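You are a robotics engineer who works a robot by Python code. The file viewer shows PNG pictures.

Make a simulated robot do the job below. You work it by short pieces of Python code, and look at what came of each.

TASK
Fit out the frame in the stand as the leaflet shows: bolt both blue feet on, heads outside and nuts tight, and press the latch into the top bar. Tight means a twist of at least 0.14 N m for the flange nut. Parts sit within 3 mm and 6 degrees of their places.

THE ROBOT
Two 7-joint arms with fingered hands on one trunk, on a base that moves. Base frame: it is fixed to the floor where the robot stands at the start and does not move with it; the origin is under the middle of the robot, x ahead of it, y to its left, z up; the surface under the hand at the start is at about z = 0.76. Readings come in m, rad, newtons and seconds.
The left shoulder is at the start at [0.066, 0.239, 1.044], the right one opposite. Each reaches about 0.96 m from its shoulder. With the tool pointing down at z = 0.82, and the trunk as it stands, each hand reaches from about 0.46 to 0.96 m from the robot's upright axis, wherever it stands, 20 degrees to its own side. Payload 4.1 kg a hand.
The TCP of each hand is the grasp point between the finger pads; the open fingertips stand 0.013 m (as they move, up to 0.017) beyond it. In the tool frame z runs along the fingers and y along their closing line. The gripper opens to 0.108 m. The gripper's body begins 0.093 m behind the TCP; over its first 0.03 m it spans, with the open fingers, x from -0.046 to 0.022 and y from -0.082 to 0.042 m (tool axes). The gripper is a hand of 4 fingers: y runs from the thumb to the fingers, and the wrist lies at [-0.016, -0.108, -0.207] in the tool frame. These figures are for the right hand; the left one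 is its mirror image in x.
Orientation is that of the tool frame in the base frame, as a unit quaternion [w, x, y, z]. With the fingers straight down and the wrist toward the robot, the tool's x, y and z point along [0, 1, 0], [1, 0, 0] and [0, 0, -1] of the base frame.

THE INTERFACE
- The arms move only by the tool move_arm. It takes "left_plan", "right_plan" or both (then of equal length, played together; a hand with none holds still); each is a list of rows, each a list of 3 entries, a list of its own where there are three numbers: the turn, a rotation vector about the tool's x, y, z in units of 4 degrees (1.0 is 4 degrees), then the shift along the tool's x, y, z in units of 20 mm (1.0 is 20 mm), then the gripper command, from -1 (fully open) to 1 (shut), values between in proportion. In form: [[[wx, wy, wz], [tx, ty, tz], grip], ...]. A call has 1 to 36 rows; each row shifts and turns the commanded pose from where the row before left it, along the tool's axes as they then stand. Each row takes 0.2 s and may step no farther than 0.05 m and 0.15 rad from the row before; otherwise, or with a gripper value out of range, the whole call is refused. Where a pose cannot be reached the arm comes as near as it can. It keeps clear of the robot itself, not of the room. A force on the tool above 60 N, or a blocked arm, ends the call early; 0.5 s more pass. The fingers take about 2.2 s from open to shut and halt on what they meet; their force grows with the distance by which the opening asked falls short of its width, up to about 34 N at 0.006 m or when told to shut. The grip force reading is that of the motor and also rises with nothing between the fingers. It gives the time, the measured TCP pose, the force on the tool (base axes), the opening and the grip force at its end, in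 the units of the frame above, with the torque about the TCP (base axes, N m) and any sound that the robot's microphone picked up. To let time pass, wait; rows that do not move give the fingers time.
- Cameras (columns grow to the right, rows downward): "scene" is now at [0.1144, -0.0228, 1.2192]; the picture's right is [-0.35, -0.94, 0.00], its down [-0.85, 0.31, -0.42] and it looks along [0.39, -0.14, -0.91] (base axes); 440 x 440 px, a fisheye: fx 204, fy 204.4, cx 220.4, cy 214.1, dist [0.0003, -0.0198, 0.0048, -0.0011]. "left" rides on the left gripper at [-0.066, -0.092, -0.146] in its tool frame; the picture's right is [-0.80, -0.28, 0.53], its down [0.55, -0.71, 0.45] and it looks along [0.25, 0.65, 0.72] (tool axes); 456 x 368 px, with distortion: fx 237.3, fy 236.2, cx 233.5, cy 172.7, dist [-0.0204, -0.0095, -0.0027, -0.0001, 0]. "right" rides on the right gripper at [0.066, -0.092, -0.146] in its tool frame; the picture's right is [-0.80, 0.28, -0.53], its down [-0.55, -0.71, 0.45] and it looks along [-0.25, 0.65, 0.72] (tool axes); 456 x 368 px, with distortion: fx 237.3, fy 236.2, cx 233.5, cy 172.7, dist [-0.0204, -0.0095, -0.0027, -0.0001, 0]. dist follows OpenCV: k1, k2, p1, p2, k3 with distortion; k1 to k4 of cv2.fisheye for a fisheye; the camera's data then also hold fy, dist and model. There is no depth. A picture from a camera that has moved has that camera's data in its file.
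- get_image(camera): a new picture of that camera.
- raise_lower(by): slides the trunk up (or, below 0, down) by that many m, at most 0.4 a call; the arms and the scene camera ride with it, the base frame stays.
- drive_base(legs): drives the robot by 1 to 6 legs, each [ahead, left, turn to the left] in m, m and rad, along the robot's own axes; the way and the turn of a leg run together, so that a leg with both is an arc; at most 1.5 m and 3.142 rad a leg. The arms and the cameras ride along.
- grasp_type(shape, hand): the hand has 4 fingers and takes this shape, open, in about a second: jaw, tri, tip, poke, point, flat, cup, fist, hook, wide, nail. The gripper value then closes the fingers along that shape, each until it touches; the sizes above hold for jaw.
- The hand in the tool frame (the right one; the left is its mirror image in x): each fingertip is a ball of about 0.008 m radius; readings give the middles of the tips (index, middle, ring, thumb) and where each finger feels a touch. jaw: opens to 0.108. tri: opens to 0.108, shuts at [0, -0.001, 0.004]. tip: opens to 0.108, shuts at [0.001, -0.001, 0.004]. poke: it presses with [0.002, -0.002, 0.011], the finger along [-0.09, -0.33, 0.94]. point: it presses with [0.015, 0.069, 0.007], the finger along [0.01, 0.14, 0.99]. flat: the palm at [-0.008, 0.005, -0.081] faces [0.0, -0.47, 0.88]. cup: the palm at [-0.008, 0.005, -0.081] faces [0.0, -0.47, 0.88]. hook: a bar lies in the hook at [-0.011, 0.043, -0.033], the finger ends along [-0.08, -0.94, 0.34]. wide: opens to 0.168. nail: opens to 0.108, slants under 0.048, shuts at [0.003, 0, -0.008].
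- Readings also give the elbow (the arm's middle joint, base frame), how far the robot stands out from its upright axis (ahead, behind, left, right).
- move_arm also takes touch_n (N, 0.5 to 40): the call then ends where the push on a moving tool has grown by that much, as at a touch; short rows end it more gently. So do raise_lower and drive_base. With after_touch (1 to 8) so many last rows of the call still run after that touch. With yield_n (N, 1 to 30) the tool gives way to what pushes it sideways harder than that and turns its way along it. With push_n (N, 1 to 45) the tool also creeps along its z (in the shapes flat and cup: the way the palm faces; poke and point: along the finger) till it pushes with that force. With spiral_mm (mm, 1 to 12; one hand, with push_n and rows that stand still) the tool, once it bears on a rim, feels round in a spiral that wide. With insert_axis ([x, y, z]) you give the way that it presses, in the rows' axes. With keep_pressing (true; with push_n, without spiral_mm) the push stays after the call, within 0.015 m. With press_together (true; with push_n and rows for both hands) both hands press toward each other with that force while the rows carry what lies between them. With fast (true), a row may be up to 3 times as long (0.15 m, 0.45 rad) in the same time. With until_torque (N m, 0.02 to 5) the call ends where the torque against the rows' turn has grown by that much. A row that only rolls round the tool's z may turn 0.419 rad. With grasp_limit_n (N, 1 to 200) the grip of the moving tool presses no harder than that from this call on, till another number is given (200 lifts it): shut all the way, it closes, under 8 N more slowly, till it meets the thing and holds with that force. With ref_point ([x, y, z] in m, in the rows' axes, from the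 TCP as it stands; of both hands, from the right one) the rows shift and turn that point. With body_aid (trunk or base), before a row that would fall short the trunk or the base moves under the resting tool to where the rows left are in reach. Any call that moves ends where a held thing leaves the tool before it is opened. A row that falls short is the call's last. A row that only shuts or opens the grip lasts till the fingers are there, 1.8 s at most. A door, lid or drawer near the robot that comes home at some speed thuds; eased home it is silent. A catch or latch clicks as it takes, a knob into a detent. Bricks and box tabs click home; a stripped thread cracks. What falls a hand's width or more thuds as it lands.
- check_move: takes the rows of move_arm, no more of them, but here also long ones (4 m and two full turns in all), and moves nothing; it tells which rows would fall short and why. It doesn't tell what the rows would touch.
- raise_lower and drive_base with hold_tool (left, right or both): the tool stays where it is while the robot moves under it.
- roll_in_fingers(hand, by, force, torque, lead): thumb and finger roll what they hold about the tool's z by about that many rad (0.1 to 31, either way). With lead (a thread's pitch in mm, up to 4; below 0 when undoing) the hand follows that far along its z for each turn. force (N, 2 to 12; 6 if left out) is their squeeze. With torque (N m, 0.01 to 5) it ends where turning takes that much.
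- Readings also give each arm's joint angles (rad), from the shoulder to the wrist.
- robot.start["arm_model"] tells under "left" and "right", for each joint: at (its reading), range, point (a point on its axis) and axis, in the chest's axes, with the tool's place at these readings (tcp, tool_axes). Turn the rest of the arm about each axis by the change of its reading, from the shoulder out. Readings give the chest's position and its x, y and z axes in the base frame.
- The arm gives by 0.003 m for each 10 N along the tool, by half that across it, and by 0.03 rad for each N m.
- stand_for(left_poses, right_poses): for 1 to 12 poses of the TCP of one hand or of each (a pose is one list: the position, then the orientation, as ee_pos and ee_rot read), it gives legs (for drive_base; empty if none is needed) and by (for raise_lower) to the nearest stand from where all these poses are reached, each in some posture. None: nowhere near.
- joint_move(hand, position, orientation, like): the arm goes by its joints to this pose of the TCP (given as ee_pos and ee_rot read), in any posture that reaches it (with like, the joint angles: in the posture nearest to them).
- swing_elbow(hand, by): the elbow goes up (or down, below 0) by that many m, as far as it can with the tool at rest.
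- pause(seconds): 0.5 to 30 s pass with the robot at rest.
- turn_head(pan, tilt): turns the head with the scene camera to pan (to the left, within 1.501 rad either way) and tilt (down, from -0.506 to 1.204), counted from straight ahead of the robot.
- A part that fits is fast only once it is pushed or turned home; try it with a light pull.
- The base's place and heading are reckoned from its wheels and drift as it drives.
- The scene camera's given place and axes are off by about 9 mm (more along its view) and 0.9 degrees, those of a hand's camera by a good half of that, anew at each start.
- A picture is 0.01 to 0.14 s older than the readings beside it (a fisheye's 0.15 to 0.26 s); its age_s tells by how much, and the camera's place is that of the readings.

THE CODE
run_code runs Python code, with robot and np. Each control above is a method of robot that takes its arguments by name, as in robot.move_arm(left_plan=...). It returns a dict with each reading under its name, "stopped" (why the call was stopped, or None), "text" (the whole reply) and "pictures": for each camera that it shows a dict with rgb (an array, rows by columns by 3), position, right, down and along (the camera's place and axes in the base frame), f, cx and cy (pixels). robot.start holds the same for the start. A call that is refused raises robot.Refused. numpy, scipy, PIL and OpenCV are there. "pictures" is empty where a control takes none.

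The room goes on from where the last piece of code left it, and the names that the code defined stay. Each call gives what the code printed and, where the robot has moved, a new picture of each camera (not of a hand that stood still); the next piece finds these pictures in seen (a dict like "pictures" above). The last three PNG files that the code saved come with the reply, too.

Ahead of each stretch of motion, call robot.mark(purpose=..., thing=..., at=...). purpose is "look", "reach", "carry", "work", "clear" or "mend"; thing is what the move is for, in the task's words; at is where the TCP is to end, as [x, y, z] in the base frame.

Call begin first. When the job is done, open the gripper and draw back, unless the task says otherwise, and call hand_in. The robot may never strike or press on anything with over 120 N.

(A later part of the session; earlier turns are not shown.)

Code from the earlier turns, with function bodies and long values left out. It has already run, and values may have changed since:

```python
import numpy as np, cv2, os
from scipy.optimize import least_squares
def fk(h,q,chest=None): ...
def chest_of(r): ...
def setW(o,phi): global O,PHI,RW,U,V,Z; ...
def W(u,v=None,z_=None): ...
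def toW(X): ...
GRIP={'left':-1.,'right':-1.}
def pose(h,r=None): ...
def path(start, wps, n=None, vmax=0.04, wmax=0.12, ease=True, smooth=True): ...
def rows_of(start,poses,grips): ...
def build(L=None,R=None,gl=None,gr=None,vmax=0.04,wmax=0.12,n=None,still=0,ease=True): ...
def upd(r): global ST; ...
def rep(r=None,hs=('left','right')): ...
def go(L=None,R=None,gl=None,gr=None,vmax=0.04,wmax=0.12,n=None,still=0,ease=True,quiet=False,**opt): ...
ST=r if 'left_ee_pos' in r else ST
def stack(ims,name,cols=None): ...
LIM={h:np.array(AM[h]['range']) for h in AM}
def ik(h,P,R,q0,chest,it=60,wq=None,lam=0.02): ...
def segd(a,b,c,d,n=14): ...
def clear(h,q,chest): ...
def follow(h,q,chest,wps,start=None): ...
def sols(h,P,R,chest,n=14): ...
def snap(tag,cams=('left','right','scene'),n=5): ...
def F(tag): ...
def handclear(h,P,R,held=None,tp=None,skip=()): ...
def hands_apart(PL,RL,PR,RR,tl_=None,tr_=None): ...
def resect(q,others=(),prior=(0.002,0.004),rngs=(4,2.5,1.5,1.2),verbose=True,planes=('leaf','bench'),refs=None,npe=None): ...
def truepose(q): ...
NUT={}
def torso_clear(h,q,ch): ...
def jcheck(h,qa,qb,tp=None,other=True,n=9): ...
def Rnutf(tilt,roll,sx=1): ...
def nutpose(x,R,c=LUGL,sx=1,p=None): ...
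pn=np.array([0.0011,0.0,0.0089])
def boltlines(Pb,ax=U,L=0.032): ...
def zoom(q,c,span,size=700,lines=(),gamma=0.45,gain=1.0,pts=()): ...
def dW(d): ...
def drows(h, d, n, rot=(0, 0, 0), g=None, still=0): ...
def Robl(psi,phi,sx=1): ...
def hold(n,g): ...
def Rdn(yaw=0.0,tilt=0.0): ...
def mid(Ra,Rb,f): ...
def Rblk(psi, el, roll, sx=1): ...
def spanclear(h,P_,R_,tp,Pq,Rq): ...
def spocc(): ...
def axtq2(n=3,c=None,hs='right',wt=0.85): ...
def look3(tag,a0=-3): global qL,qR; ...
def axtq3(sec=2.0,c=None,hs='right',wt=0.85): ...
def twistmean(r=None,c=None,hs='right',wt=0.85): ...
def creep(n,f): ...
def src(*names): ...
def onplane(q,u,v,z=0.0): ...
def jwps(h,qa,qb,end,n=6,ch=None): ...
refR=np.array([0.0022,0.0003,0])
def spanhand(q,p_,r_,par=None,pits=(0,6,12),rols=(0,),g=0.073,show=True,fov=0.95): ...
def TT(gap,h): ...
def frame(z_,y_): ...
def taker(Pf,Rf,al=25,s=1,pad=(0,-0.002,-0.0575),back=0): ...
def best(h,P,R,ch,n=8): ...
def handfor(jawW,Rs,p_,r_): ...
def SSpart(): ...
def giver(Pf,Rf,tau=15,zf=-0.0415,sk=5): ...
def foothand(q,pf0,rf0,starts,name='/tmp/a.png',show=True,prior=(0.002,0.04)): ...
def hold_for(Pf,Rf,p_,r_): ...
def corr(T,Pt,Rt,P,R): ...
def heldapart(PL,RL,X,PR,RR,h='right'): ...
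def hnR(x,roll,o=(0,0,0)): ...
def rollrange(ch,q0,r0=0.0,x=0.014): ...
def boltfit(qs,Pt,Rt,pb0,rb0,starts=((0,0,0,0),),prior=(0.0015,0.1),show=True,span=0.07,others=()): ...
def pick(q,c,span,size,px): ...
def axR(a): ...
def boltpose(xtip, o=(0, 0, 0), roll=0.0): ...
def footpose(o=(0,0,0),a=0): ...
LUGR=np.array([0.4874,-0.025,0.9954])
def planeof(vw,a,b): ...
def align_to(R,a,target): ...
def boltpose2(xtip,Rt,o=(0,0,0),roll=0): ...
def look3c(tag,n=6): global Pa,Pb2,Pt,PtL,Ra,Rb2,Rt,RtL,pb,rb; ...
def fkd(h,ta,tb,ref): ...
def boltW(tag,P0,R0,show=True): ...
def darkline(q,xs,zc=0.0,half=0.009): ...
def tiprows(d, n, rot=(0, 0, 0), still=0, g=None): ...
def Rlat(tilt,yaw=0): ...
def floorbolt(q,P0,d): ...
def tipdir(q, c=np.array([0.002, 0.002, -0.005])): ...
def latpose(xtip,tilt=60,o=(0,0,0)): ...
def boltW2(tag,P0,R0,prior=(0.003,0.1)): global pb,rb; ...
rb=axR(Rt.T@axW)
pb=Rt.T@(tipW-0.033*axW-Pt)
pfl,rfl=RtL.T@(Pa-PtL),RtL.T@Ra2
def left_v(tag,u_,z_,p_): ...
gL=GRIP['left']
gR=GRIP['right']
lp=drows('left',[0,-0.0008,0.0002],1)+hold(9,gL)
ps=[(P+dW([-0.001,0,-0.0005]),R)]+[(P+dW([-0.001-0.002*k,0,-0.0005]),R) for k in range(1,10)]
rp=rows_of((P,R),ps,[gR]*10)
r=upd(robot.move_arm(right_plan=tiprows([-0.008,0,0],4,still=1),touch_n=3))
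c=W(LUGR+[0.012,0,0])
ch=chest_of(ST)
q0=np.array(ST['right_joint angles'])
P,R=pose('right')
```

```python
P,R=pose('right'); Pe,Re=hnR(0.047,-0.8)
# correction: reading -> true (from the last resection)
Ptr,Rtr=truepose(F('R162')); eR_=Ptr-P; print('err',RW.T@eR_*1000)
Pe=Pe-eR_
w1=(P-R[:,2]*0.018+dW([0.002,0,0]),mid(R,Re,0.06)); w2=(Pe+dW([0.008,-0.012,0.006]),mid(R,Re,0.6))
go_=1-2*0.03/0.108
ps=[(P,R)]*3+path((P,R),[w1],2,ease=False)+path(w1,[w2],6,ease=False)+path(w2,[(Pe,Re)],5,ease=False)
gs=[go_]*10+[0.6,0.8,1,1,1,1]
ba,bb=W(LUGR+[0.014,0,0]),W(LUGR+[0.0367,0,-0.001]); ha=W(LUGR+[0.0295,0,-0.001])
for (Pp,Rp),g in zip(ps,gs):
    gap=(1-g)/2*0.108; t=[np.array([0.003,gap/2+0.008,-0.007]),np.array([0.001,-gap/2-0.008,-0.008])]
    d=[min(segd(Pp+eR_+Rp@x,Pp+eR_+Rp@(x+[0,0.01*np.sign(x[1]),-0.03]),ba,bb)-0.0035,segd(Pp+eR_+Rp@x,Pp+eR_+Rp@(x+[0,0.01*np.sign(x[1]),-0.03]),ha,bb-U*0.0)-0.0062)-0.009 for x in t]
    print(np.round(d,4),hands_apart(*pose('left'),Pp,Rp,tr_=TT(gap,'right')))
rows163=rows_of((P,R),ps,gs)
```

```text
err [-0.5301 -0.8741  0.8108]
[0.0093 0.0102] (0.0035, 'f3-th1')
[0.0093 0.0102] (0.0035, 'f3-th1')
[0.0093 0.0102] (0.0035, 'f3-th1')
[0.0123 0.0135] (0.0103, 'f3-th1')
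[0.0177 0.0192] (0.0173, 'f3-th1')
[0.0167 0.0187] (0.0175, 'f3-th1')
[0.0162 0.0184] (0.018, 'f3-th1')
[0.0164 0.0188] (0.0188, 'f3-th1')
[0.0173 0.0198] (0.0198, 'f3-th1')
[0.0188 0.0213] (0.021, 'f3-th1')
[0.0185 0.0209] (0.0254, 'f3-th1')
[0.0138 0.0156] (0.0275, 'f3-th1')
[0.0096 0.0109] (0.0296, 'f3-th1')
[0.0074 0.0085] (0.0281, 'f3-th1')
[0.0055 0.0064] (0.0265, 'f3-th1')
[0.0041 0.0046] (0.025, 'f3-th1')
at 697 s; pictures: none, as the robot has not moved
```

```python
robot.mark(purpose='reach',thing='head of the right bolt',at=[float(x) for x in Pe])
r=upd(robot.move_arm(right_plan=rows163)); GRIP['right']=1.0; rep(r)
snap('163',n=3)
for c_ in 'RS': resect(F(c_+'163'))
Pt,Rt=truepose(F('R163')); print('true ref',((toW(Pt+Rt@refR)-LUGR)*1000).round(1), r['right_fingertips'])
c=W(LUGR+[0.025,0,0]); ln=boltlines(W(LUGR+[0.0295,0,0]),-U,0.033)
stack([zoom(F('R163'),c,0.08,size=700,gain=1.4,lines=ln),zoom(F('S163'),c,0.1,size=700,gain=1.2,lines=ln)],'/tmp/a.png',2)
```

```text
t 702.2 stopped: None
  left W [ 0.4863 -0.0279  0.9355] z [0.017 0.879 0.477] y [ 1.    -0.014 -0.011] F [ 0.9 -0.3 -0.9] T [ 0.03 -0.01  0.  ] gap 0.0235 gf 24.6 q [0.813, 0.286, -1.785, 1.33, -1.51, -1.253, 0.574]
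  right W [ 0.5339 -0.0242  0.9932] z [-1.     0.005 -0.005] y [0.    0.699 0.715] F [-0.3  0.5  0.6] T [-0.    0.03  0.01] gap 0.0 gf 5.4 q [0.082, 0.412, -0.251, 1.429, -0.511, 1.037, 1.957]
  * left_touch [[-0.0102, 0.015, 0.0026], [0.0086, 0.0152, 0.0033], None, [0.0001, -0.013, 0.0023]]
  * right joints allow a turn about the tool's z of [1.92, -5.411]
R163 pts 42 edges 229 rms 0.11 0.25 TCP err W mm [ 0.1  2.6 -0.4] rot mrad [ 2.3 -1.4  1.5]
S163 pts 93 edges 357 rms 0.17 0.28 
true ref [46.6  2.  -0.8] [[0.0036, 0.006, -0.0065], [-0.0086, -0.0039, -0.0592], [-0.0267, -0.0058, -0.0682], [0.0024, -0.0066, -0.0095]]
at 702 s; pictures: scene, right, a.png
```

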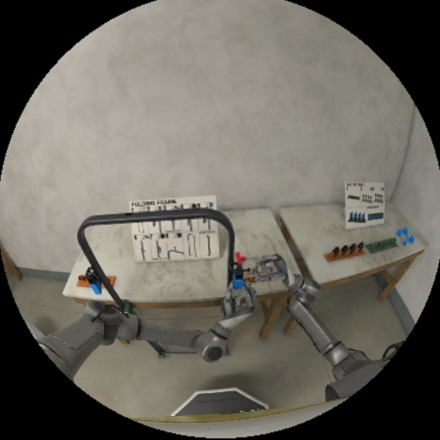

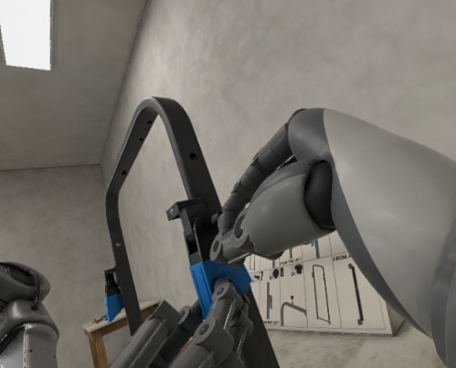

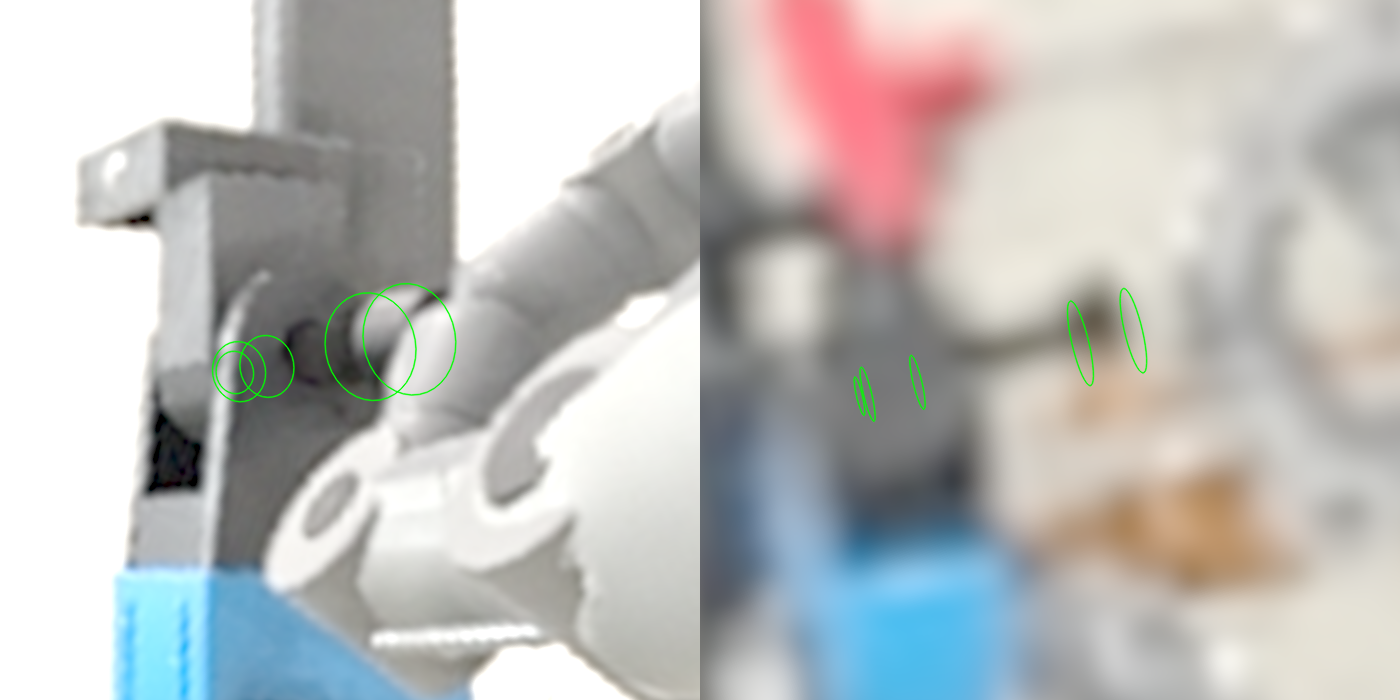

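```python
robot.mark(purpose='work',thing='push the right bolt through the foot',at=[float(x) for x in pose('right')[0]+dW([-0.026,-0.0015,0])])
gR=GRIP['right']
rp=drows('right',[-0.009,0,0.0005],2)+drows('right',[-0.018,-0.0015,0.0003],8)
r=upd(robot.move_arm(right_plan=rp,touch_n=4)); rep(r)
def lookR(tag,x=0.018):
    global Pt,Rt
    snap(tag,n=3)
    for c_ in 'RS': resect(F(c_+tag))
    Pt,Rt=truepose(F('R'+tag)); print('true ref',((toW(Pt+Rt@refR)-LUGR)*1000).round(1))
    c=W(LUGR+[x,0,0])
    stack([zoom(F('R'+tag),c,0.08,size=700,gain=1.4),zoom(F('S'+tag),W(LUGR),0.1,size=700,gain=1.2)],'/tmp/a.png',2)
lookR('164')
```

```text
t 704.4 stopped: stopped in row 7 (right hand): the force on the tool changed by as much as was asked; the commanded pose now lies on the row's line, as far along as the tool got
  left W [ 0.4861 -0.0278  0.9354] z [0.017 0.879 0.477] y [ 1.    -0.014 -0.011] F [ 0.   0.2 -0.1] T [-0.02  0.    0.03] gap 0.0234 gf 25.4 q [0.813, 0.286, -1.785, 1.33, -1.51, -1.253, 0.576]
  right W [ 0.5192 -0.0228  0.992 ] z [-1.     0.004 -0.005] y [-0.001  0.7    0.714] F [-0.2  0.2 -0.1] T [0. 0. 0.] gap 0.0 gf 5.2 q [0.086, 0.394, -0.267, 1.44, -0.522, 1.012, 1.946]
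  * left_touch [[-0.0098, 0.0155, 0.0039], [0.01, 0.0146, 0.0039], None, [0.0007, -0.0122, 0.002]]
  * right joints allow a turn about the tool's z of [1.92, -5.411]
  * stopped in row 7 (right hand) the force on the tool changed by as much as was asked; the commanded pose now lies on the row's line, as far along as the tool got
R164 pts 23 edges 233 rms 0.16 0.26 TCP err W mm [-0.8  1.6  0.8] rot mrad [ 3.6 -1.   0.7]
S164 pts 93 edges 343 rms 0.15 0.28 
true ref [31.   2.4 -0.9]
at 704 s; pictures: scene, right, a.png
```

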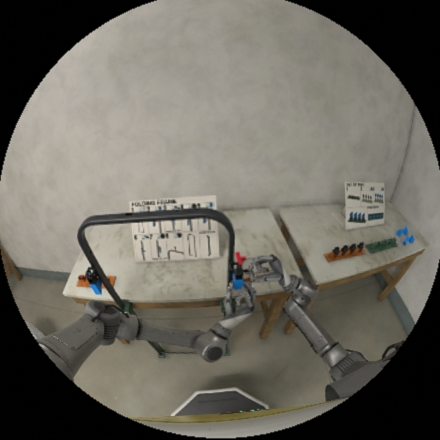

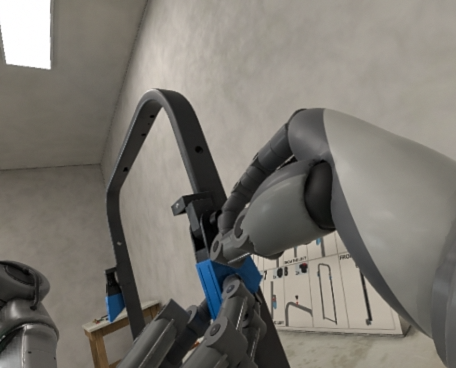

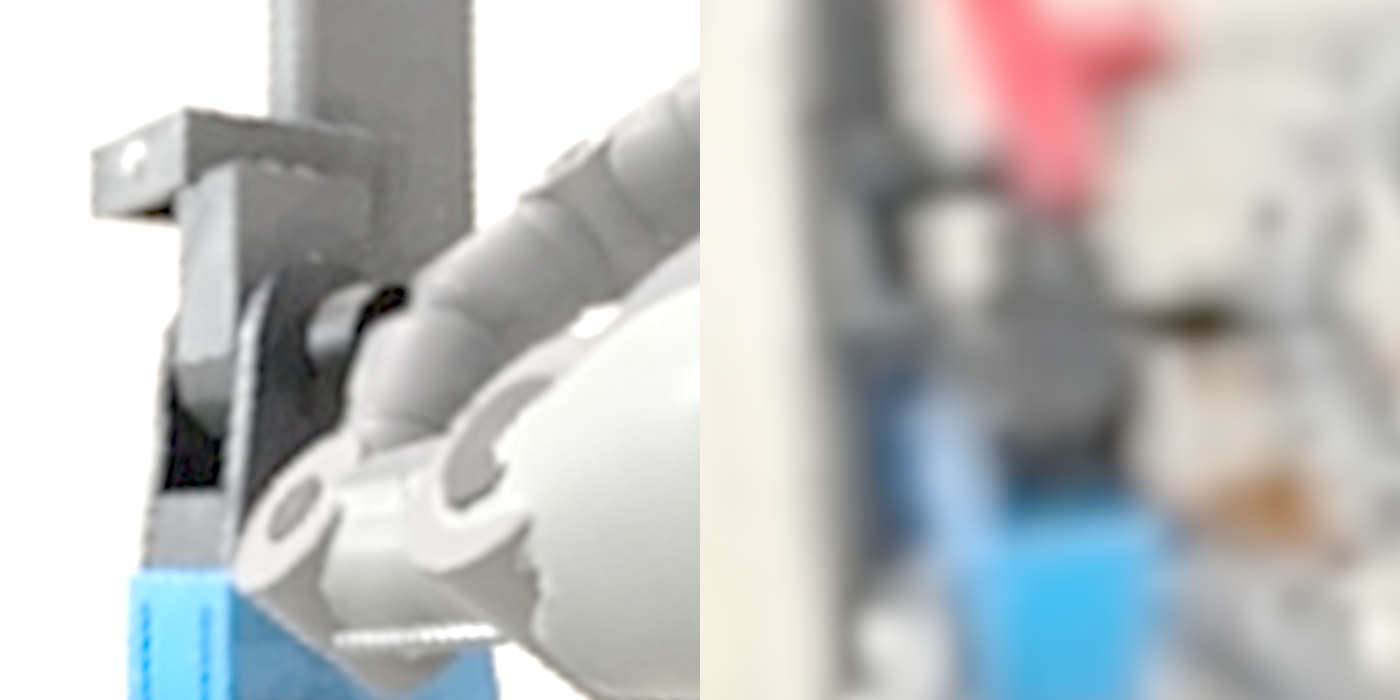

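```python
r=upd(robot.move_arm(right_plan=drows('right',[0,-0.001,0.0003],2,still=1),push_n=3,keep_pressing=True)); rep(r,['right'])
r=upd(robot.move_arm(left_plan=drows('left',[0,-0.0012,0],2,still=5))); rep(r)
lookR('165')
```

```text
t 705.5 stopped: None
  right W [ 0.515  -0.0246  0.992 ] z [-1.     0.005 -0.005] y [0.    0.699 0.715] F [0.3 0.4 0.8] T [ 0.01 -0.02  0.02] gap 0.0 gf 4.7 q [0.082, 0.393, -0.271, 1.447, -0.524, 1.007, 1.946]
  * left_touch [[-0.0104, 0.0151, 0.0037], [0.009, 0.0143, 0.004], None, [0.0001, -0.0122, 0.0012]]
  * right_still pressing with 3
  * right joints allow a turn about the tool's z of [1.92, -5.411]
t 707.4 stopped: None
  left W [ 0.4864 -0.0307  0.9363] z [0.017 0.879 0.477] y [ 1.    -0.014 -0.011] F [ 0.1  0.7 -1.1] T [-0.   -0.01 -0.01] gap 0.0234 gf 25.4 q [0.812, 0.284, -1.787, 1.33, -1.51, -1.253, 0.572]
  right W [ 0.511  -0.0231  0.9929] z [-1.     0.005 -0.005] y [0.    0.699 0.715] F [ 0.6 -0.5  0.7] T [ 0.02 -0.02  0.  ] gap 0.0 gf 4.8 q [0.082, 0.386, -0.276, 1.45, -0.527, 0.998, 1.944]
  * left_mean force [0.16, 0.29, -0.35]
  * left_touch [[-0.0096, 0.0148, 0.0037], [0.0086, 0.0144, 0.0041], None, [-0.0001, -0.0125, 0.0017]]
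  * right_mean force [0.18, -0.26, -0.08]
  * right_still pressing with 3
  * left joints allow a turn about the tool's z of [2.443, -1.396]
R165 pts 27 edges 222 rms 0.19 0.25 TCP err W mm [0.1 0.4 0.1] rot mrad [ 2.6 -1.6  1.7]
S165 pts 102 edges 365 rms 0.16 0.28 
true ref [23.8  1.  -0.6]
at 707 s; pictures: scene, right, a.png
```

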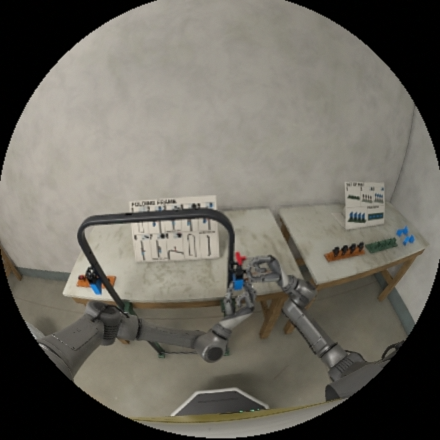

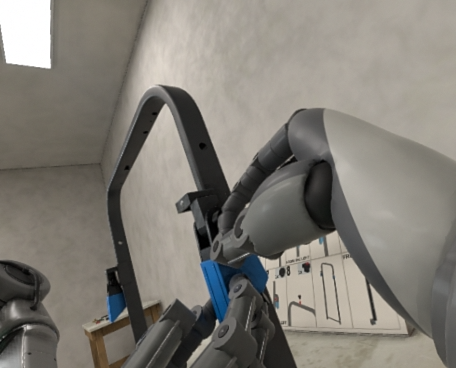

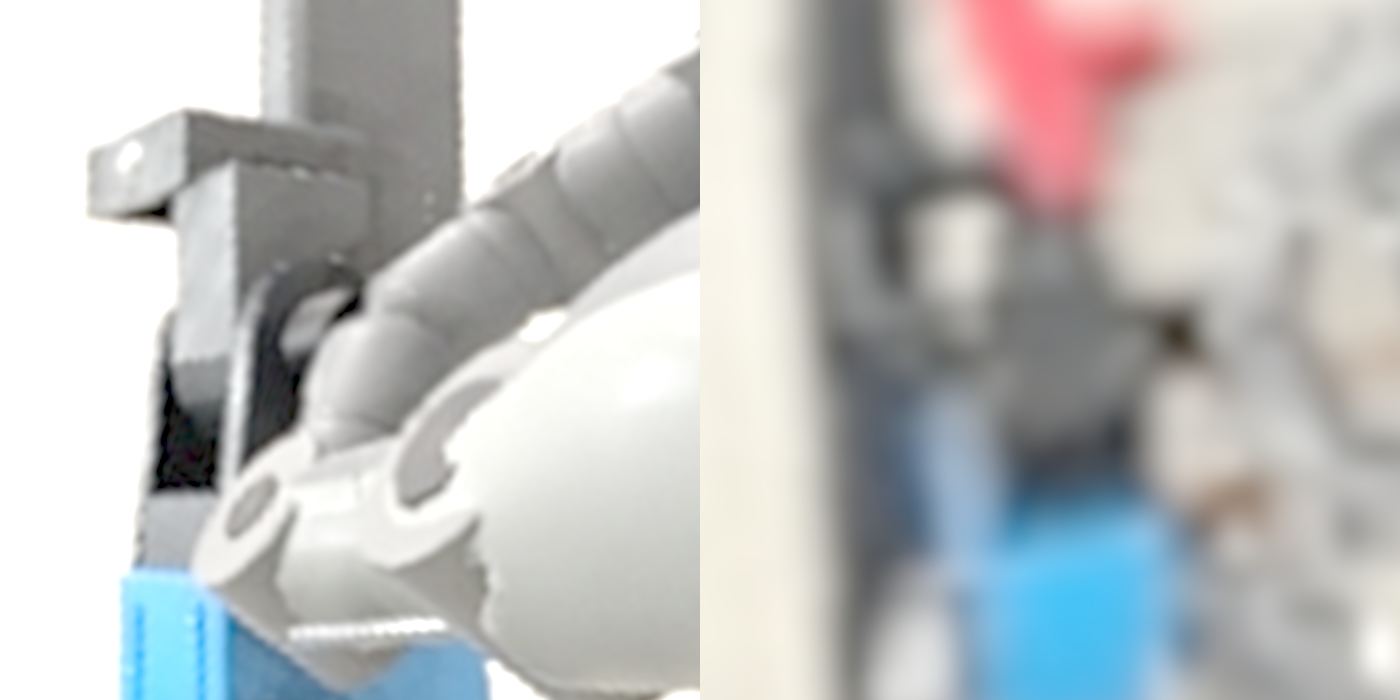

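```python
pnL=pn*[-1,1,1]; Rp=Rdn(-60,0); Pp=W(NUT['n2'])-Rp@pnL
c0,C0=chest_of(ST); qR=np.array(ST['right_joint angles']); qL=np.array(ST['left_joint angles'])
PL,RL=pose('left')
for zc in(1.28,1.2,1.15,1.1,1.05):
    ch=(np.r_[c0[:2],zc],C0); q=qR
    for z_ in np.linspace(c0[2],zc,6): q,e=ik('right',*hnR(0.014,-0.8),q,(np.r_[c0[:2],z_],C0))
    print('chest',zc,'right',q.round(2),rollrange(ch,q,-0.8))
    for nm,T in(('pick',(Pp,Rp)),('nut',nutpose(0.017,Rnutf(5,2,-1),LUGR,-1,pnL)),('obl',nutpose(0.017,Robl(63,20,-1),LUGR,-1,pnL))):
        s=sols('left',*T,ch,10)
        print('   ',nm,[(x[1],x[2],x[3],x[4].tolist()) for x in s[:2]])
```

```text
chest 1.28 right [ 0.09  0.37 -0.28  1.45 -0.53  0.98  1.94] [(-2.6, np.float64(0.19), [0.6, 0.5, -0.5, 0.9, -0.7, 2.0, 0.3]), (0.7, np.float64(0.18), [0.5, 1.2, -1.2, 2.1, 0.2, -0.0, 3.0])]
    pick [(np.float64(0.67), np.float64(0.056), 'fore-lugL', [0.75, 0.68, -0.33, 0.71, 1.43, -1.25, -1.34]), (np.float64(0.67), np.float64(0.068), 'fore-lugL', [0.83, 0.8, -0.76, 0.71, 1.83, -1.09, -1.35])]
    nut [(np.float64(0.42), np.float64(0.045), 'wr-postR', [0.38, 0.02, -0.17, 1.26, 2.41, -1.34, -1.68]), (np.float64(0.7), np.float64(0.045), 'wr-postR', [0.77, 0.42, -1.47, 1.26, 0.62, 1.3, 0.41])]
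    obl [(np.float64(0.42), np.float64(0.042), 'wr-lugR', [0.75, 0.29, -1.56, 1.16, -1.93, -1.59, 2.41]), (np.float64(0.52), np.float64(0.042), 'wr-lugR', [0.62, 0.29, -1.33, 1.18, -2.15, -1.44, 2.48])]
chest 1.2 right [ 0.11  0.44 -0.27  1.66 -0.56  0.82  2.1 ] [(-2.6, np.float64(0.13), [0.5, 0.4, -0.2, 1.1, -0.8, 2.0, 0.6]), (-0.05, np.float64(0.16), [0.1, 0.9, -0.5, 1.9, -0.5, 0.2, 2.9])]
    pick [(np.float64(0.87), np.float64(0.082), 'wr-bench', [0.79, 0.95, -0.7, 1.03, 1.77, -1.14, -1.11]), (np.float64(0.55), np.float64(0.06), 'fore-lugL', [0.68, 0.69, -0.09, 1.01, 1.24, -1.46, -1.14])]
    nut [(np.float64(0.41), np.float64(0.045), 'wr-postR', [0.36, 0.01, -0.14, 1.53, 2.33, -1.18, -1.48]), (np.float64(0.29), np.float64(0.044), 'wr-postR', [0.42, 0.16, -0.31, 1.49, 2.57, -1.08, -1.64])]
    obl [(np.float64(0.66), np.float64(0.042), 'wr-lugR', [0.66, 0.38, -1.28, 1.44, -2.07, -1.29, 2.35]), (np.float64(0.65), np.float64(0.042), 'wr-lugR', [0.64, 0.37, -1.26, 1.45, -2.1, -1.27, 2.36])]
chest 1.15 right [ 0.14  0.49 -0.26  1.77 -0.58  0.71  2.2 ] [(-2.75, np.float64(0.13), [0.6, 0.4, -0.1, 1.2, -0.8, 1.9, 0.6]), (0.1, np.float64(0.17), [0.3, 1.1, -0.7, 2.1, -0.3, 0.0, 3.0])]
    pick [(np.float64(0.44), np.float64(0.059), 'fore-lugL', [0.69, 0.69, -0.0, 1.12, 1.2, -1.57, -1.06]), (np.float64(0.84), np.float64(0.082), 'wr-bench', [0.81, 1.02, -0.69, 1.14, 1.79, -1.17, -1.02])]
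    nut [(np.float64(0.35), np.float64(0.044), 'wr-postR', [0.94, 0.59, -1.2, 1.39, -2.51, -1.09, -2.43]), (np.float64(0.35), np.float64(0.045), 'wr-postR', [0.36, -0.05, -0.08, 1.67, 2.2, -1.13, -1.31])]
    obl [(np.float64(0.63), np.float64(0.042), 'wr-lugR', [0.54, 0.36, -1.04, 1.59, -2.21, -1.03, 2.37]), (np.float64(0.73), np.float64(0.042), 'wr-lugR', [0.68, 0.41, -1.23, 1.58, -2.02, -1.19, 2.27])]
chest 1.1 right [ 0.18  0.55 -0.25  1.86 -0.59  0.61  2.3 ] [(-2.9, np.float64(0.13), [0.7, 0.4, -0.1, 1.3, -0.8, 1.9, 0.6]), (1.0, np.float64(0.58), [1.8, 1.5, -2.1, 2.4, 1.1, 0.1, 2.8])]
    pick [(np.float64(0.71), np.float64(0.082), 'wr-bench', [0.79, 1.02, -0.53, 1.21, 1.69, -1.29, -0.94]), (np.float64(0.7), np.float64(0.082), 'wr-bench', [0.79, 1.01, -0.51, 1.21, 1.67, -1.31, -0.93])]
    nut [(np.float64(0.38), np.float64(0.045), 'wr-postR', [0.4, -0.02, -0.11, 1.78, 2.19, -1.01, -1.21]), (np.float64(0.32), np.float64(0.028), 'up-lugL', [1.35, 0.64, -1.75, 1.43, -1.96, -1.36, -2.68])]
    obl [(np.float64(0.67), np.float64(0.042), 'wr-lugR', [0.53, 0.34, -0.94, 1.71, -2.2, -0.88, 2.33]), (np.float64(0.63), np.float64(0.042), 'wr-lugR', [0.51, 0.33, -0.91, 1.71, -2.23, -0.85, 2.35])]
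chest 1.05 right [ 0.24  0.62 -0.25  1.93 -0.59  0.52  2.41] [(-3.05, np.float64(0.14), [0.7, 0.4, -0.0, 1.3, -0.8, 1.9, 0.6]), (-0.05, np.float64(0.19), [0.4, 1.2, -0.6, 2.2, -0.3, -0.0, 3.0])]
    pick [(np.float64(0.77), np.float64(0.082), 'wr-bench', [0.92, 1.15, -0.72, 1.25, 1.86, -1.24, -0.9]), (np.float64(0.78), np.float64(0.082), 'wr-bench', [0.93, 1.15, -0.74, 1.25, 1.87, -1.23, -0.9])]
    nut [(np.float64(0.42), np.float64(0.044), 'wr-postR', [0.46, 0.02, -0.13, 1.86, 2.16, -0.89, -1.11]), (np.float64(0.18), np.float64(0.045), 'wr-postR', [0.43, -0.22, 0.06, 1.89, 1.91, -1.13, -0.96])]
    obl [(np.float64(0.73), np.float64(0.042), 'wr-lugR', [0.87, 0.48, -1.28, 1.78, -1.75, -1.17, 2.06]), (np.float64(0.73), np.float64(0.042), 'wr-lugR', [0.73, 0.43, -1.11, 1.78, -1.88, -1.0, 2.11])]
at 707 s; pictures: none, as the robot has not moved
```

```python
ch=chest_of(ST); PL,RL=pose('left')
w1=(PL-RL[:,2]*0.065,RL); q1,_=ik('left',*w1,qL,ch)
Tpre=(Pp+Z*0.05,Rp); qpre,e=ik('left',*Tpre,[0.83,0.8,-0.76,0.85,-1.31,1.09,1.79],ch); print(qpre.round(2),e)
wB=(W(-0.13,-0.10,0.87),Rdn(-65,28)); qB,e=ik('left',*wB,qpre,ch); print(qB.round(2),e)
wC=(W(-0.125,0.05,0.85),Rdn(-62,8)); qC,e=ik('left',*wC,qpre,ch); print(qC.round(2),e)
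tp=TT(0.05,'left')
jcheck('left',q1,qB,tp,n=11); jcheck('left',qB,qC,tp,n=5); jcheck('left',qC,qpre,tp,n=3)
print(handclear('left',Pp,Rp,tp=TT(0.024,'left')))
```

```text
[ 0.8   0.81 -0.72  0.43 -1.21  1.2   1.48] 7.30836147801447e-05
[ 0.02  1.07 -0.27  1.08 -0.73  1.32  1.21] 5.200264143560001e-05
[ 0.54  0.98 -0.57  0.73 -1.07  1.23  1.43] 6.872910187997227e-05
0.0 [ 0.485 -0.088  0.905] [0.02 0.88 0.48] (0.0655, 'th1-postR') (np.float64(0.105), 'wr-lugR') 0.056 (0.051, 'f3-th0')
0.1 [ 0.451 -0.025  0.848] [-0.01  0.97  0.25] (0.0035, 'f1-postR') (np.float64(0.05), 'wr-clampR') 0.1 (0.1058, 'f2-th0')
0.2 [0.395 0.021 0.79 ] [-0.06  1.   -0.  ] (-0.0082, 'f0-clampR') (np.float64(0.017), 'wr-clampR') 0.147 (0.1577, 'f4-th0')
0.3 [0.325 0.047 0.736] [-0.13  0.96 -0.26] (-0.0125, 'th1-bench') (np.float64(0.044), 'wr-clampR') 0.196 (0.2244, 'f4-th1')
0.4 [0.249 0.053 0.696] [-0.16  0.85 -0.5 ] (-0.0125, 'th1-bench') (np.float64(0.029), 'wr-bench') 0.237 (0.2886, 'palm-th1')
0.5 [0.173 0.044 0.673] [-0.16  0.71 -0.69] (-0.0125, 'th1-bench') (np.float64(0.024), 'wr-bench') 0.27 (0.351, 'palm-th1')
0.6 [0.101 0.024 0.671] [-0.1   0.55 -0.83] (-0.0147, 'wrist-clampL') (np.float64(-0.027), 'wr-clampL') 0.294 (0.4102, 'palm-th1')
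0.7 [ 0.034 -0.001  0.692] [ 0.    0.42 -0.91] (-0.0216, 'palm-clampL') (np.float64(-0.033), 'wr-clampL') 0.311 (0.4665, 'palm-th1')
0.8 [-0.026 -0.03   0.733] [ 0.14  0.31 -0.94] (-0.0107, 'f0-clampL') (np.float64(0.019), 'wr-clampL') 0.329 (0.5214, 'palm-th1')
0.9 [-0.081 -0.062  0.794] [ 0.29  0.24 -0.93] (0.0246, 'palm-footL') (np.float64(0.072), 'wr-lugL') 0.345 (0.5603, 'f0-th1')
1.0 [-0.13 -0.1   0.87] [ 0.43  0.2  -0.88] (0.0596, 'f2-footL') (np.float64(0.14), 'wr-lugL') 0.361 (0.6025, 'f0-th1')
0.0 [-0.13 -0.1   0.87] [ 0.43  0.2  -0.88] (0.0596, 'f2-footL') (np.float64(0.14), 'wr-lugL') 0.361 (0.6025, 'f0-th1')
0.25 [-0.127 -0.063  0.856] [ 0.36  0.16 -0.92] (0.0407, 'f0-footL') (np.float64(0.114), 'wr-lugL') 0.362 (0.596, 'f0-th1')
0.5 [-0.125 -0.026  0.848] [ 0.29  0.12 -0.95] (0.0373, 'f0-footL') (np.float64(0.093), 'wr-lugL') 0.363 (0.5919, 'f0-th1')
0.75 [-0.124  0.012  0.845] [ 0.21  0.09 -0.97] (0.0398, 'f0-footL') (np.float64(0.081), 'wr-lugL') 0.366 (0.5907, 'f0-th1')
1.0 [-0.125  0.05   0.85 ] [ 0.12  0.07 -0.99] (0.0614, 'f0-footL') (np.float64(0.08), 'wr-lugL') 0.37 (0.5925, 'f0-f1')
0.0 [-0.125  0.05   0.85 ] [ 0.12  0.07 -0.99] (0.0614, 'f0-footL') (np.float64(0.08), 'wr-lugL') 0.37 (0.5925, 'f0-f1')
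0.5 [-0.106  0.09   0.839] [ 0.07  0.03 -1.  ] (0.0559, 'th1-parts') (np.float64(0.077), 'wr-lugL') 0.365 (0.5826, 'f0-f1')
1.0 [-0.084  0.128  0.837] [-0.  0. -1.] (0.0563, 'th1-tray') (np.float64(0.081), 'fore-lugL') 0.36 (0.5715, 'f0-f1')
(0.006, 'th1-tray')
at 707 s; pictures: none, as the robot has not moved
```

```python
robot.mark(purpose='clear',thing='right foot',at=[float(x) for x in w1[0]])
go_=1-2*0.05/0.108
ps=[(PL,RL)]*3+path((PL,RL),[w1],4)
r=upd(robot.move_arm(left_plan=rows_of((PL,RL),ps,[go_]*len(ps)),grasp_limit_n=10)); GRIP['left']=go_; rep(r)
lookR('166')
resect(F('L166'))
stack([zoom(F('R166'),W(LUGR),0.1,size=500,gain=1.4),zoom(F('S166'),W(LUGR),0.1,size=500,gain=1.2),zoom(F('L166'),W(LUGR),0.1,size=500,gain=1.2)],'/tmp/a.png',3)
```

```text
t 710.2 stopped: None
  left W [ 0.4857 -0.0874  0.9037] z [0.017 0.879 0.477] y [ 1.    -0.014 -0.011] F [0.8 0.2 0.1] T [-0.02 -0.03 -0.01] gap 0.0507 gf 0.0 q [0.712, 0.258, -1.826, 1.326, -1.576, -1.312, 0.525]
  right W [ 0.5082 -0.0247  0.9929] z [-1.     0.005 -0.005] y [0.    0.699 0.715] F [ 3.5  1.5 -0.2] T [0.   0.   0.01] gap 0.0 gf 5.1 q [0.082, 0.382, -0.279, 1.452, -0.529, 0.993, 1.941]
  * right_still pressing with 3
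  * left joints allow a turn about the tool's z of [2.094, -1.222]
R166 pts 29 edges 256 rms 0.16 0.27 TCP err W mm [-0.2  2.8 -1.4] rot mrad [3.  1.1 2. ]
S166 pts 101 edges 350 rms 0.14 0.29 
true ref [20.6  1.7 -2.2]
L166 pts 0 edges 74 rms None 0.22 TCP err W mm [-0.2  2.   2.3] rot mrad [-1.4  0.4 -3.9]
at 710 s; pictures: scene, left, a.png
```

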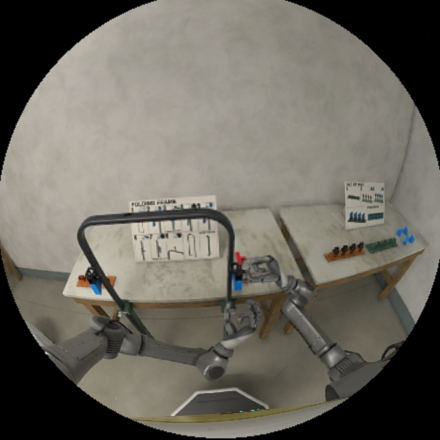

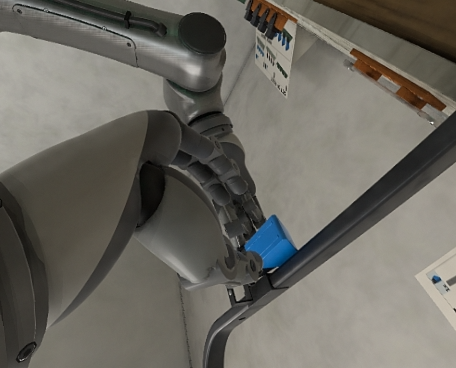

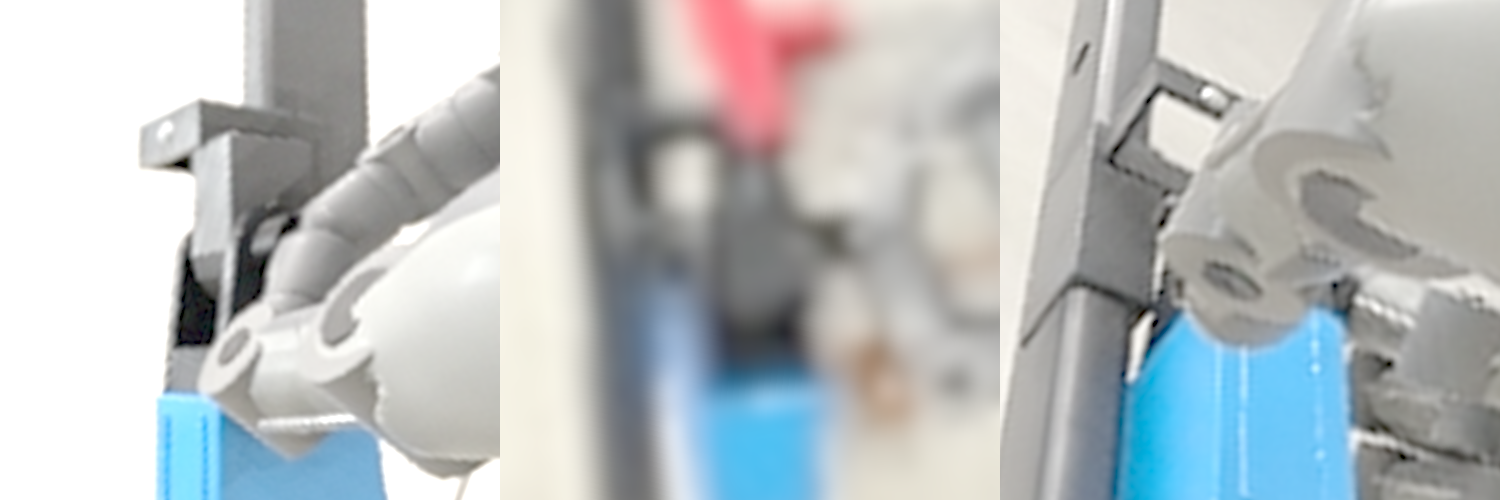

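```python
robot.mark(purpose='reach',thing='second flange nut',at=[float(x) for x in Pp])
gO=1-2*0.024/0.108
r=upd(robot.move_arm(right_plan=drows('right',[0.003,0,0],1,g=1.0)+hold(2,gO))); GRIP['right']=gO
r=upd(robot.raise_lower(by=-0.1,hold_tool='right')); rep(r); print(r['chest position'])
ch=chest_of(ST); qL=np.array(ST['left_joint angles']); PL,RL=pose('left')
qpre,e=ik('left',*Tpre,[0.83,0.8,-0.76,0.85,-1.31,1.09,1.79],ch); print(qpre.round(2),e)
qB,e=ik('left',*wB,qpre,ch); print(qB.round(2),e)
qC,e=ik('left',*wC,qpre,ch); print(qC.round(2),e)
```

```text
t 713.9 stopped: None
  left W [ 0.4849 -0.0867  0.806 ] z [0.017 0.879 0.477] y [ 1.    -0.014 -0.011] F [-0.7  0.5  0.5] T [0.   0.   0.01] gap 0.0507 gf 0.0 q [0.712, 0.257, -1.826, 1.323, -1.578, -1.312, 0.529]
  right W [ 0.5093 -0.0244  0.994 ] z [-1.     0.005 -0.005] y [0.    0.699 0.715] F [-0.5  1.  -0.5] T [-0.01  0.02  0.01] gap 0.0243 gf 0.1 q [0.106, 0.471, -0.253, 1.703, -0.564, 0.794, 2.14]
[0.8384, 0.3328, 1.1848]
[ 0.82  0.97 -0.71  0.71 -1.23  1.25  1.71] 0.00010874494843940419
[-0.06  1.23 -0.17  1.29 -0.66  1.28  1.36] 4.2382137304723243e-05
[ 0.55  1.13 -0.55  0.94 -1.05  1.26  1.62] 3.7765552565342456e-05
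at 714 s; pictures: scene, right, left
```

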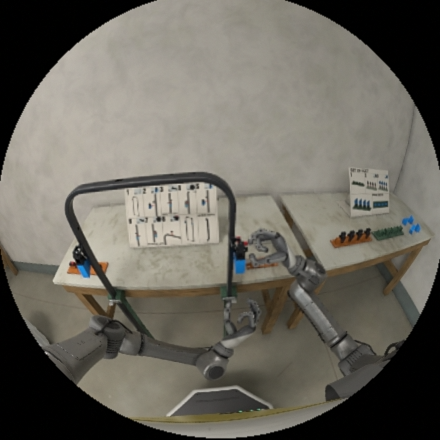

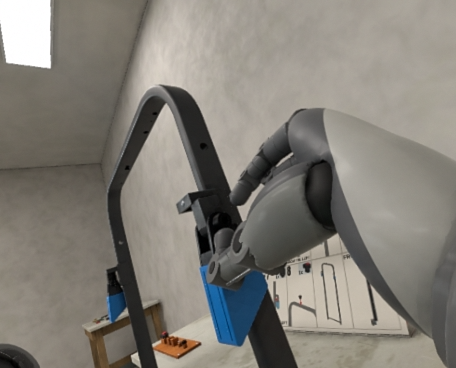

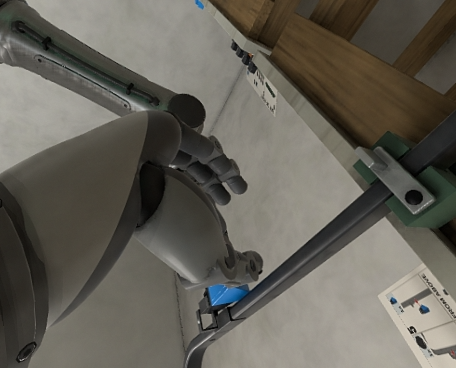

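```python
def jopt(h,qa,qb,cost,n=10,ch=None,wq=(1.5,1.5,1,1,0.6,0.6,0.6)):
    ch=ch or chest_of(ST); qa,qb=np.array(qa,float),np.array(qb,float); wq=np.array(wq)
    x0=np.linspace(qa,qb,n+1)[1:-1]
    def f(x):
        Q=np.vstack([qa,x.reshape(-1,7),qb]); fs=[fk(h,q,ch) for q in Q]; Ps=np.array([a[0] for a in fs])
        return np.r_[(np.diff(Q,axis=0)*wq).ravel(),np.diff(Ps,axis=0).ravel()*5,np.diff(Q,2,axis=0).ravel()*1.5,np.concatenate([cost(q,a) for q,a in zip(Q[1:-1],fs[1:-1])])]
    lo,hi=np.tile(LIM[h][:,0]+0.15,n-1),np.tile(LIM[h][:,1]-0.15,n-1)
    s=least_squares(f,np.clip(x0.ravel(),lo+1e-3,hi-1e-3),bounds=(lo,hi),max_nfev=25)
    return np.vstack([qa,s.x.reshape(-1,7),qb])
def q2wps(h,Q,end,ch=None):
    ch=ch or chest_of(ST); P0,R0=pose(h); fs=[fk(h,q,ch) for q in Q]; d0=P0-fs[0][0]; d1=end[0]-fs[-1][0]; n=len(Q)-1
    o=[(a[0]+d0*(1-k/n)+d1*k/n,a[1]) for k,a in enumerate(fs)][1:]; o[-1]=end; return o
def qshow(h,Q,tp,held=None):
    ch=chest_of(ST)
    for q in Q:
        p,T,_,_=fk(h,q,ch); ap=hands_apart(*pose('left'),p,T,tr_=tp) if h=='right' else hands_apart(p,T,*pose('right'),tl_=tp)
        c=clear(h,q,ch); print(q.round(2),toW(p).round(3),(RW.T@T[:,2]).round(2),handclear(h,p,T,held=held,tp=tp),float(c[0]),c[1],round(float(torso_clear(h,q,ch)),3),ap)
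def cst(q,a):
    p=toW(a[0]); return np.array([max(0,p[1]+0.115)*60,max(0,0.80-p[2])*40,max(0,0.04-torso_clear('left',q,ch))*40])
Q=jopt('left',qL,qB,cst,10); qshow('left',Q,TT(0.05,'left'))
wps=q2wps('left',Q,wB)+[wC,Tpre]
for x in follow('left',qL,ch,wps): print(x[:3])
print(path(pose('left'),wps,None,0.045,0.14))
```

```text
[ 0.71  0.26 -1.83  1.32 -1.58 -1.31  0.53] [ 0.485 -0.088  0.807] [0.02 0.88 0.48] (0.0336, 'f1-clampR') 0.08 wr-clampR 0.055 (0.1244, 'f3-wrist')
[ 0.62  0.42 -1.7   1.59 -1.58 -0.98  0.63] [ 0.478 -0.114  0.8  ] [0.18 0.96 0.2 ] (0.0514, 'th1-clampR') 0.111 wr-clampR 0.039 (0.141, 'f3-wrist')
[ 0.53  0.58 -1.53  1.78 -1.51 -0.66  0.73] [ 0.449 -0.115  0.8  ] [ 0.27  0.96 -0.07] (0.0473, 'th1-clampR') 0.119 wr-clampR 0.062 (0.154, 'f3-th0')
[ 0.44  0.72 -1.34  1.91 -1.39 -0.33  0.83] [ 0.41  -0.115  0.8  ] [ 0.35  0.88 -0.32] (0.0563, 'th1-clampR') 0.132 wr-clampR 0.105 (0.1702, 'f2-th0')
[ 0.35  0.84 -1.15  1.96 -1.23 -0.    0.94] [ 0.36  -0.115  0.8  ] [ 0.42  0.74 -0.53] (0.0737, 'f3-clampR') 0.157 wr-clampR 0.162 (0.1909, 'f2-th1')
[ 0.27  0.95 -0.95  1.95 -1.06  0.31  1.04] [ 0.296 -0.115  0.8  ] [ 0.45  0.56 -0.69] (0.11, 'f3-clampR') 0.138 wr-lugL 0.214 (0.2267, 'f2-th1')
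[ 0.19  1.03 -0.78  1.87 -0.92  0.59  1.13] [ 0.221 -0.115  0.801] [ 0.47  0.38 -0.79] (0.068, 'wrist-footL') 0.076 wr-lugL 0.243 (0.2831, 'f2-th1')
[ 0.11  1.1  -0.62  1.76 -0.8   0.83  1.21] [ 0.139 -0.115  0.809] [ 0.48  0.24 -0.84] (0.0355, 'wrist-footL') 0.05 wr-lugL 0.276 (0.3529, 'f2-th1')
[ 0.04  1.16 -0.47  1.62 -0.73  1.03  1.27] [ 0.052 -0.115  0.821] [ 0.48  0.16 -0.86] (0.0336, 'wrist-footL') 0.042 wr-lugL 0.322 (0.4314, 'f2-th1')
[-0.03  1.2  -0.32  1.47 -0.68  1.19  1.33] [-0.037 -0.115  0.838] [ 0.46  0.13 -0.88] (0.0226, 'f4-footL') 0.074 wr-lugL 0.378 (0.5135, 'f0-th1')
[-0.06  1.23 -0.17  1.29 -0.66  1.28  1.36] [-0.13 -0.1   0.87] [ 0.43  0.2  -0.88] (0.0596, 'f2-footL') 0.14 wr-lugL 0.384 (0.5987, 'f0-th1')
(array([ 0.75,  0.39, -1.87,  1.58, -1.46, -1.14,  0.64]), np.float64(0.0), (np.float64(0.091), 'wr-clampR'))
(array([ 0.82,  0.55, -1.89,  1.78, -1.34, -0.98,  0.8 ]), np.float64(0.0), (np.float64(0.113), 'wr-clampR'))
(array([ 0.91,  0.71, -1.91,  1.91, -1.3 , -0.8 ,  1.07]), np.float64(0.0), (np.float64(0.107), 'up-lugL'))
(array([ 1.01,  0.89, -1.92,  1.95, -1.45, -0.58,  1.53]), np.float64(0.0), (np.float64(0.117), 'up-lugL'))
(array([ 1.2 ,  1.03, -2.03,  1.93, -1.84, -0.5 ,  2.27]), np.float64(0.0), (np.float64(0.106), 'fore-lugL'))
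(array([ 1.42,  1.09, -2.28,  1.86, -2.13, -0.66,  2.86]), np.float64(0.0), (np.float64(0.076), 'wr-lugL'))
(array([ 1.41,  1.21, -2.35,  1.85, -2.21, -0.74,  2.99]), np.float64(0.044), (np.float64(0.064), 'wr-lugL'))
(array([ 1.34,  1.36, -2.35,  1.84, -2.22, -0.77,  2.99]), np.float64(0.098), (np.float64(0.095), 'wr-lugL'))
(array([ 1.28,  1.5 , -2.35,  1.8 , -2.2 , -0.82,  2.99]), np.float64(0.141), (np.float64(0.108), 'wr-lugL'))
(array([ 1.27,  1.63, -2.35,  1.73, -2.16, -0.87,  2.99]), np.float64(0.169), (np.float64(0.122), 'wr-lugL'))
(array([ 0.84,  1.33, -1.33,  1.05, -0.44,  1.01,  1.39]), np.float64(0.179), (np.float64(0.005), 'wr-lugL'))
(array([ 1.04,  1.11, -1.47,  0.8 , -0.58,  1.02,  1.57]), np.float64(0.0), (np.float64(0.075), 'wr-lugL'))
28
at 714 s; pictures: none, as the robot has not moved
```

```python
kw=build(L=wps,gl=gO,vmax=0.045,wmax=0.14)
print(robot.check_move(**kw)['text'])
p,T,_,_=fk('left',Q[7],ch)
for v_ in(-0.15,-0.2,-0.25):
  for k in (5,6,7):
    p,T,_,_=fk('left',Q[k],ch); pw=toW(p); Pm=W(pw[0],v_,pw[2]+0.03); qM,e=ik('left',Pm,T,Q[k],ch)
    tr=np.array([toW(fk('left',qL+(qM-qL)*f,ch)[0]) for f in np.linspace(0,1,11)])
    hc=min(handclear('left',*fk('left',qL+(qM-qL)*f,ch)[:2],tp=TT(0.05,'left')) for f in np.linspace(0,1,11))
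    print(v_,k,qM.round(2),round(e,4),'max v',tr[:,1].max().round(3),'min z',tr[:,2].min().round(3),hc)
```

```text
every row is in reach
left fingertips at the last pose, as now bent (base frame): [[0.298, 0.945, 0.831], [0.286, 0.959, 0.831], [0.243, 0.947, 0.895], [0.239, 0.912, 0.832]]
-0.15 5 [ 0.29  1.05 -1.02  2.1  -1.13  0.2   1.15] 0.0 max v -0.047 min z 0.753 (-0.0105, 'f1-clampR')
-0.15 6 [ 0.14  1.12 -0.76  2.02 -0.94  0.53  1.19] 0.0 max v -0.026 min z 0.719 (-0.0105, 'f1-clampR')
-0.15 7 [ 0.02  1.19 -0.56  1.91 -0.79  0.78  1.24] 0.0 max v -0.01 min z 0.685 (-0.012, 'f0-clampR')
-0.2 5 [ 0.23  1.1  -1.08  2.2  -1.21  0.12  1.16] 0.0002 max v -0.066 min z 0.754 (0.0025, 'f1-clampR')
-0.2 6 [ 0.01  1.17 -0.74  2.13 -0.96  0.47  1.15] 0.0 max v -0.044 min z 0.718 (-0.0105, 'f1-clampR')
-0.2 7 [-0.14  1.23 -0.5   2.02 -0.79  0.74  1.18] 0.0 max v -0.028 min z 0.681 (-0.0105, 'f1-clampR')
-0.25 5 [ 0.18  1.15 -1.16  2.29 -1.29  0.02  1.16] 0.0002 max v -0.08 min z 0.753 (0.0151, 'f1-clampR')
-0.25 6 [-0.14  1.2  -0.71  2.23 -0.99  0.43  1.09] 0.0001 max v -0.061 min z 0.713 (-0.0064, 'f3-clampR')
-0.25 7 [-0.32  1.27 -0.43  2.12 -0.78  0.7   1.1 ] 0.0001 max v -0.044 min z 0.674 (-0.0105, 'f1-clampR')
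at 714 s; pictures: scene
```

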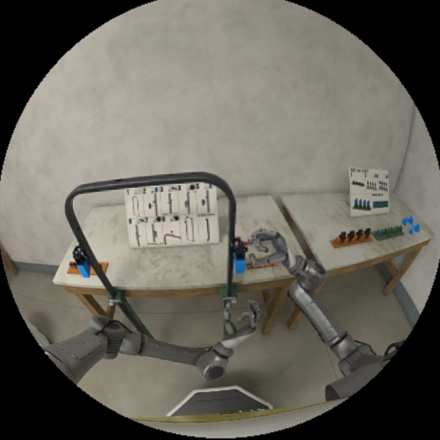

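```python
wps=q2wps('left',Q,wB); wps=[(p+dW([0,-0.015*min(1,(k+1)/2)*(k<9),0]),T) for k,(p,T) in enumerate(wps)]
r=go(L=wps,vmax=0.045,wmax=0.135,touch_n=None) if False else go(L=wps,vmax=0.045,wmax=0.135)
print(toW(r['left_elbow']),r['chest position'])
ch=chest_of(ST); qL=np.array(ST['left_joint angles'])
for x in follow('left',qL,ch,[wC,Tpre,(Pp,Rp)]): print(x)
```

```text
t 720.2 stopped: None
  left W [-0.1276 -0.1025  0.8685] z [ 0.429  0.199 -0.881] y [0.798 0.373 0.473] F [0.6 0.1 0.2] T [-0.03 -0.   -0.01] gap 0.0506 gf 0.0 q [-0.01, 1.456, -0.534, 1.389, -0.279, 1.126, 1.133]
  * left joints allow a turn about the tool's z of [4.538, -3.665]
[-0.2417 -0.4785  1.1213] [0.8359, 0.3311, 1.1834]
(array([ 0.68,  1.26, -0.95,  1.  , -0.73,  1.11,  1.53]), np.float64(0.0), (np.float64(0.08), 'wr-lugL'), (array([-0.2 , -0.32,  1.11]), array([-0.25,  0.  ,  1.04])))
(array([ 0.93,  1.06, -1.11,  0.75, -0.89,  1.12,  1.66]), np.float64(0.0), (np.float64(0.075), 'wr-lugL'), (array([-0.15, -0.24,  1.1 ]), array([-0.19,  0.09,  1.04])))
(array([ 0.88,  0.98, -1.11,  0.64, -0.87,  1.1 ,  1.57]), np.float64(0.0), (np.float64(0.082), 'wr-bench'), (array([-0.13, -0.23,  1.07]), array([-0.19,  0.09,  0.99])))
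at 720 s; pictures: scene, left
```

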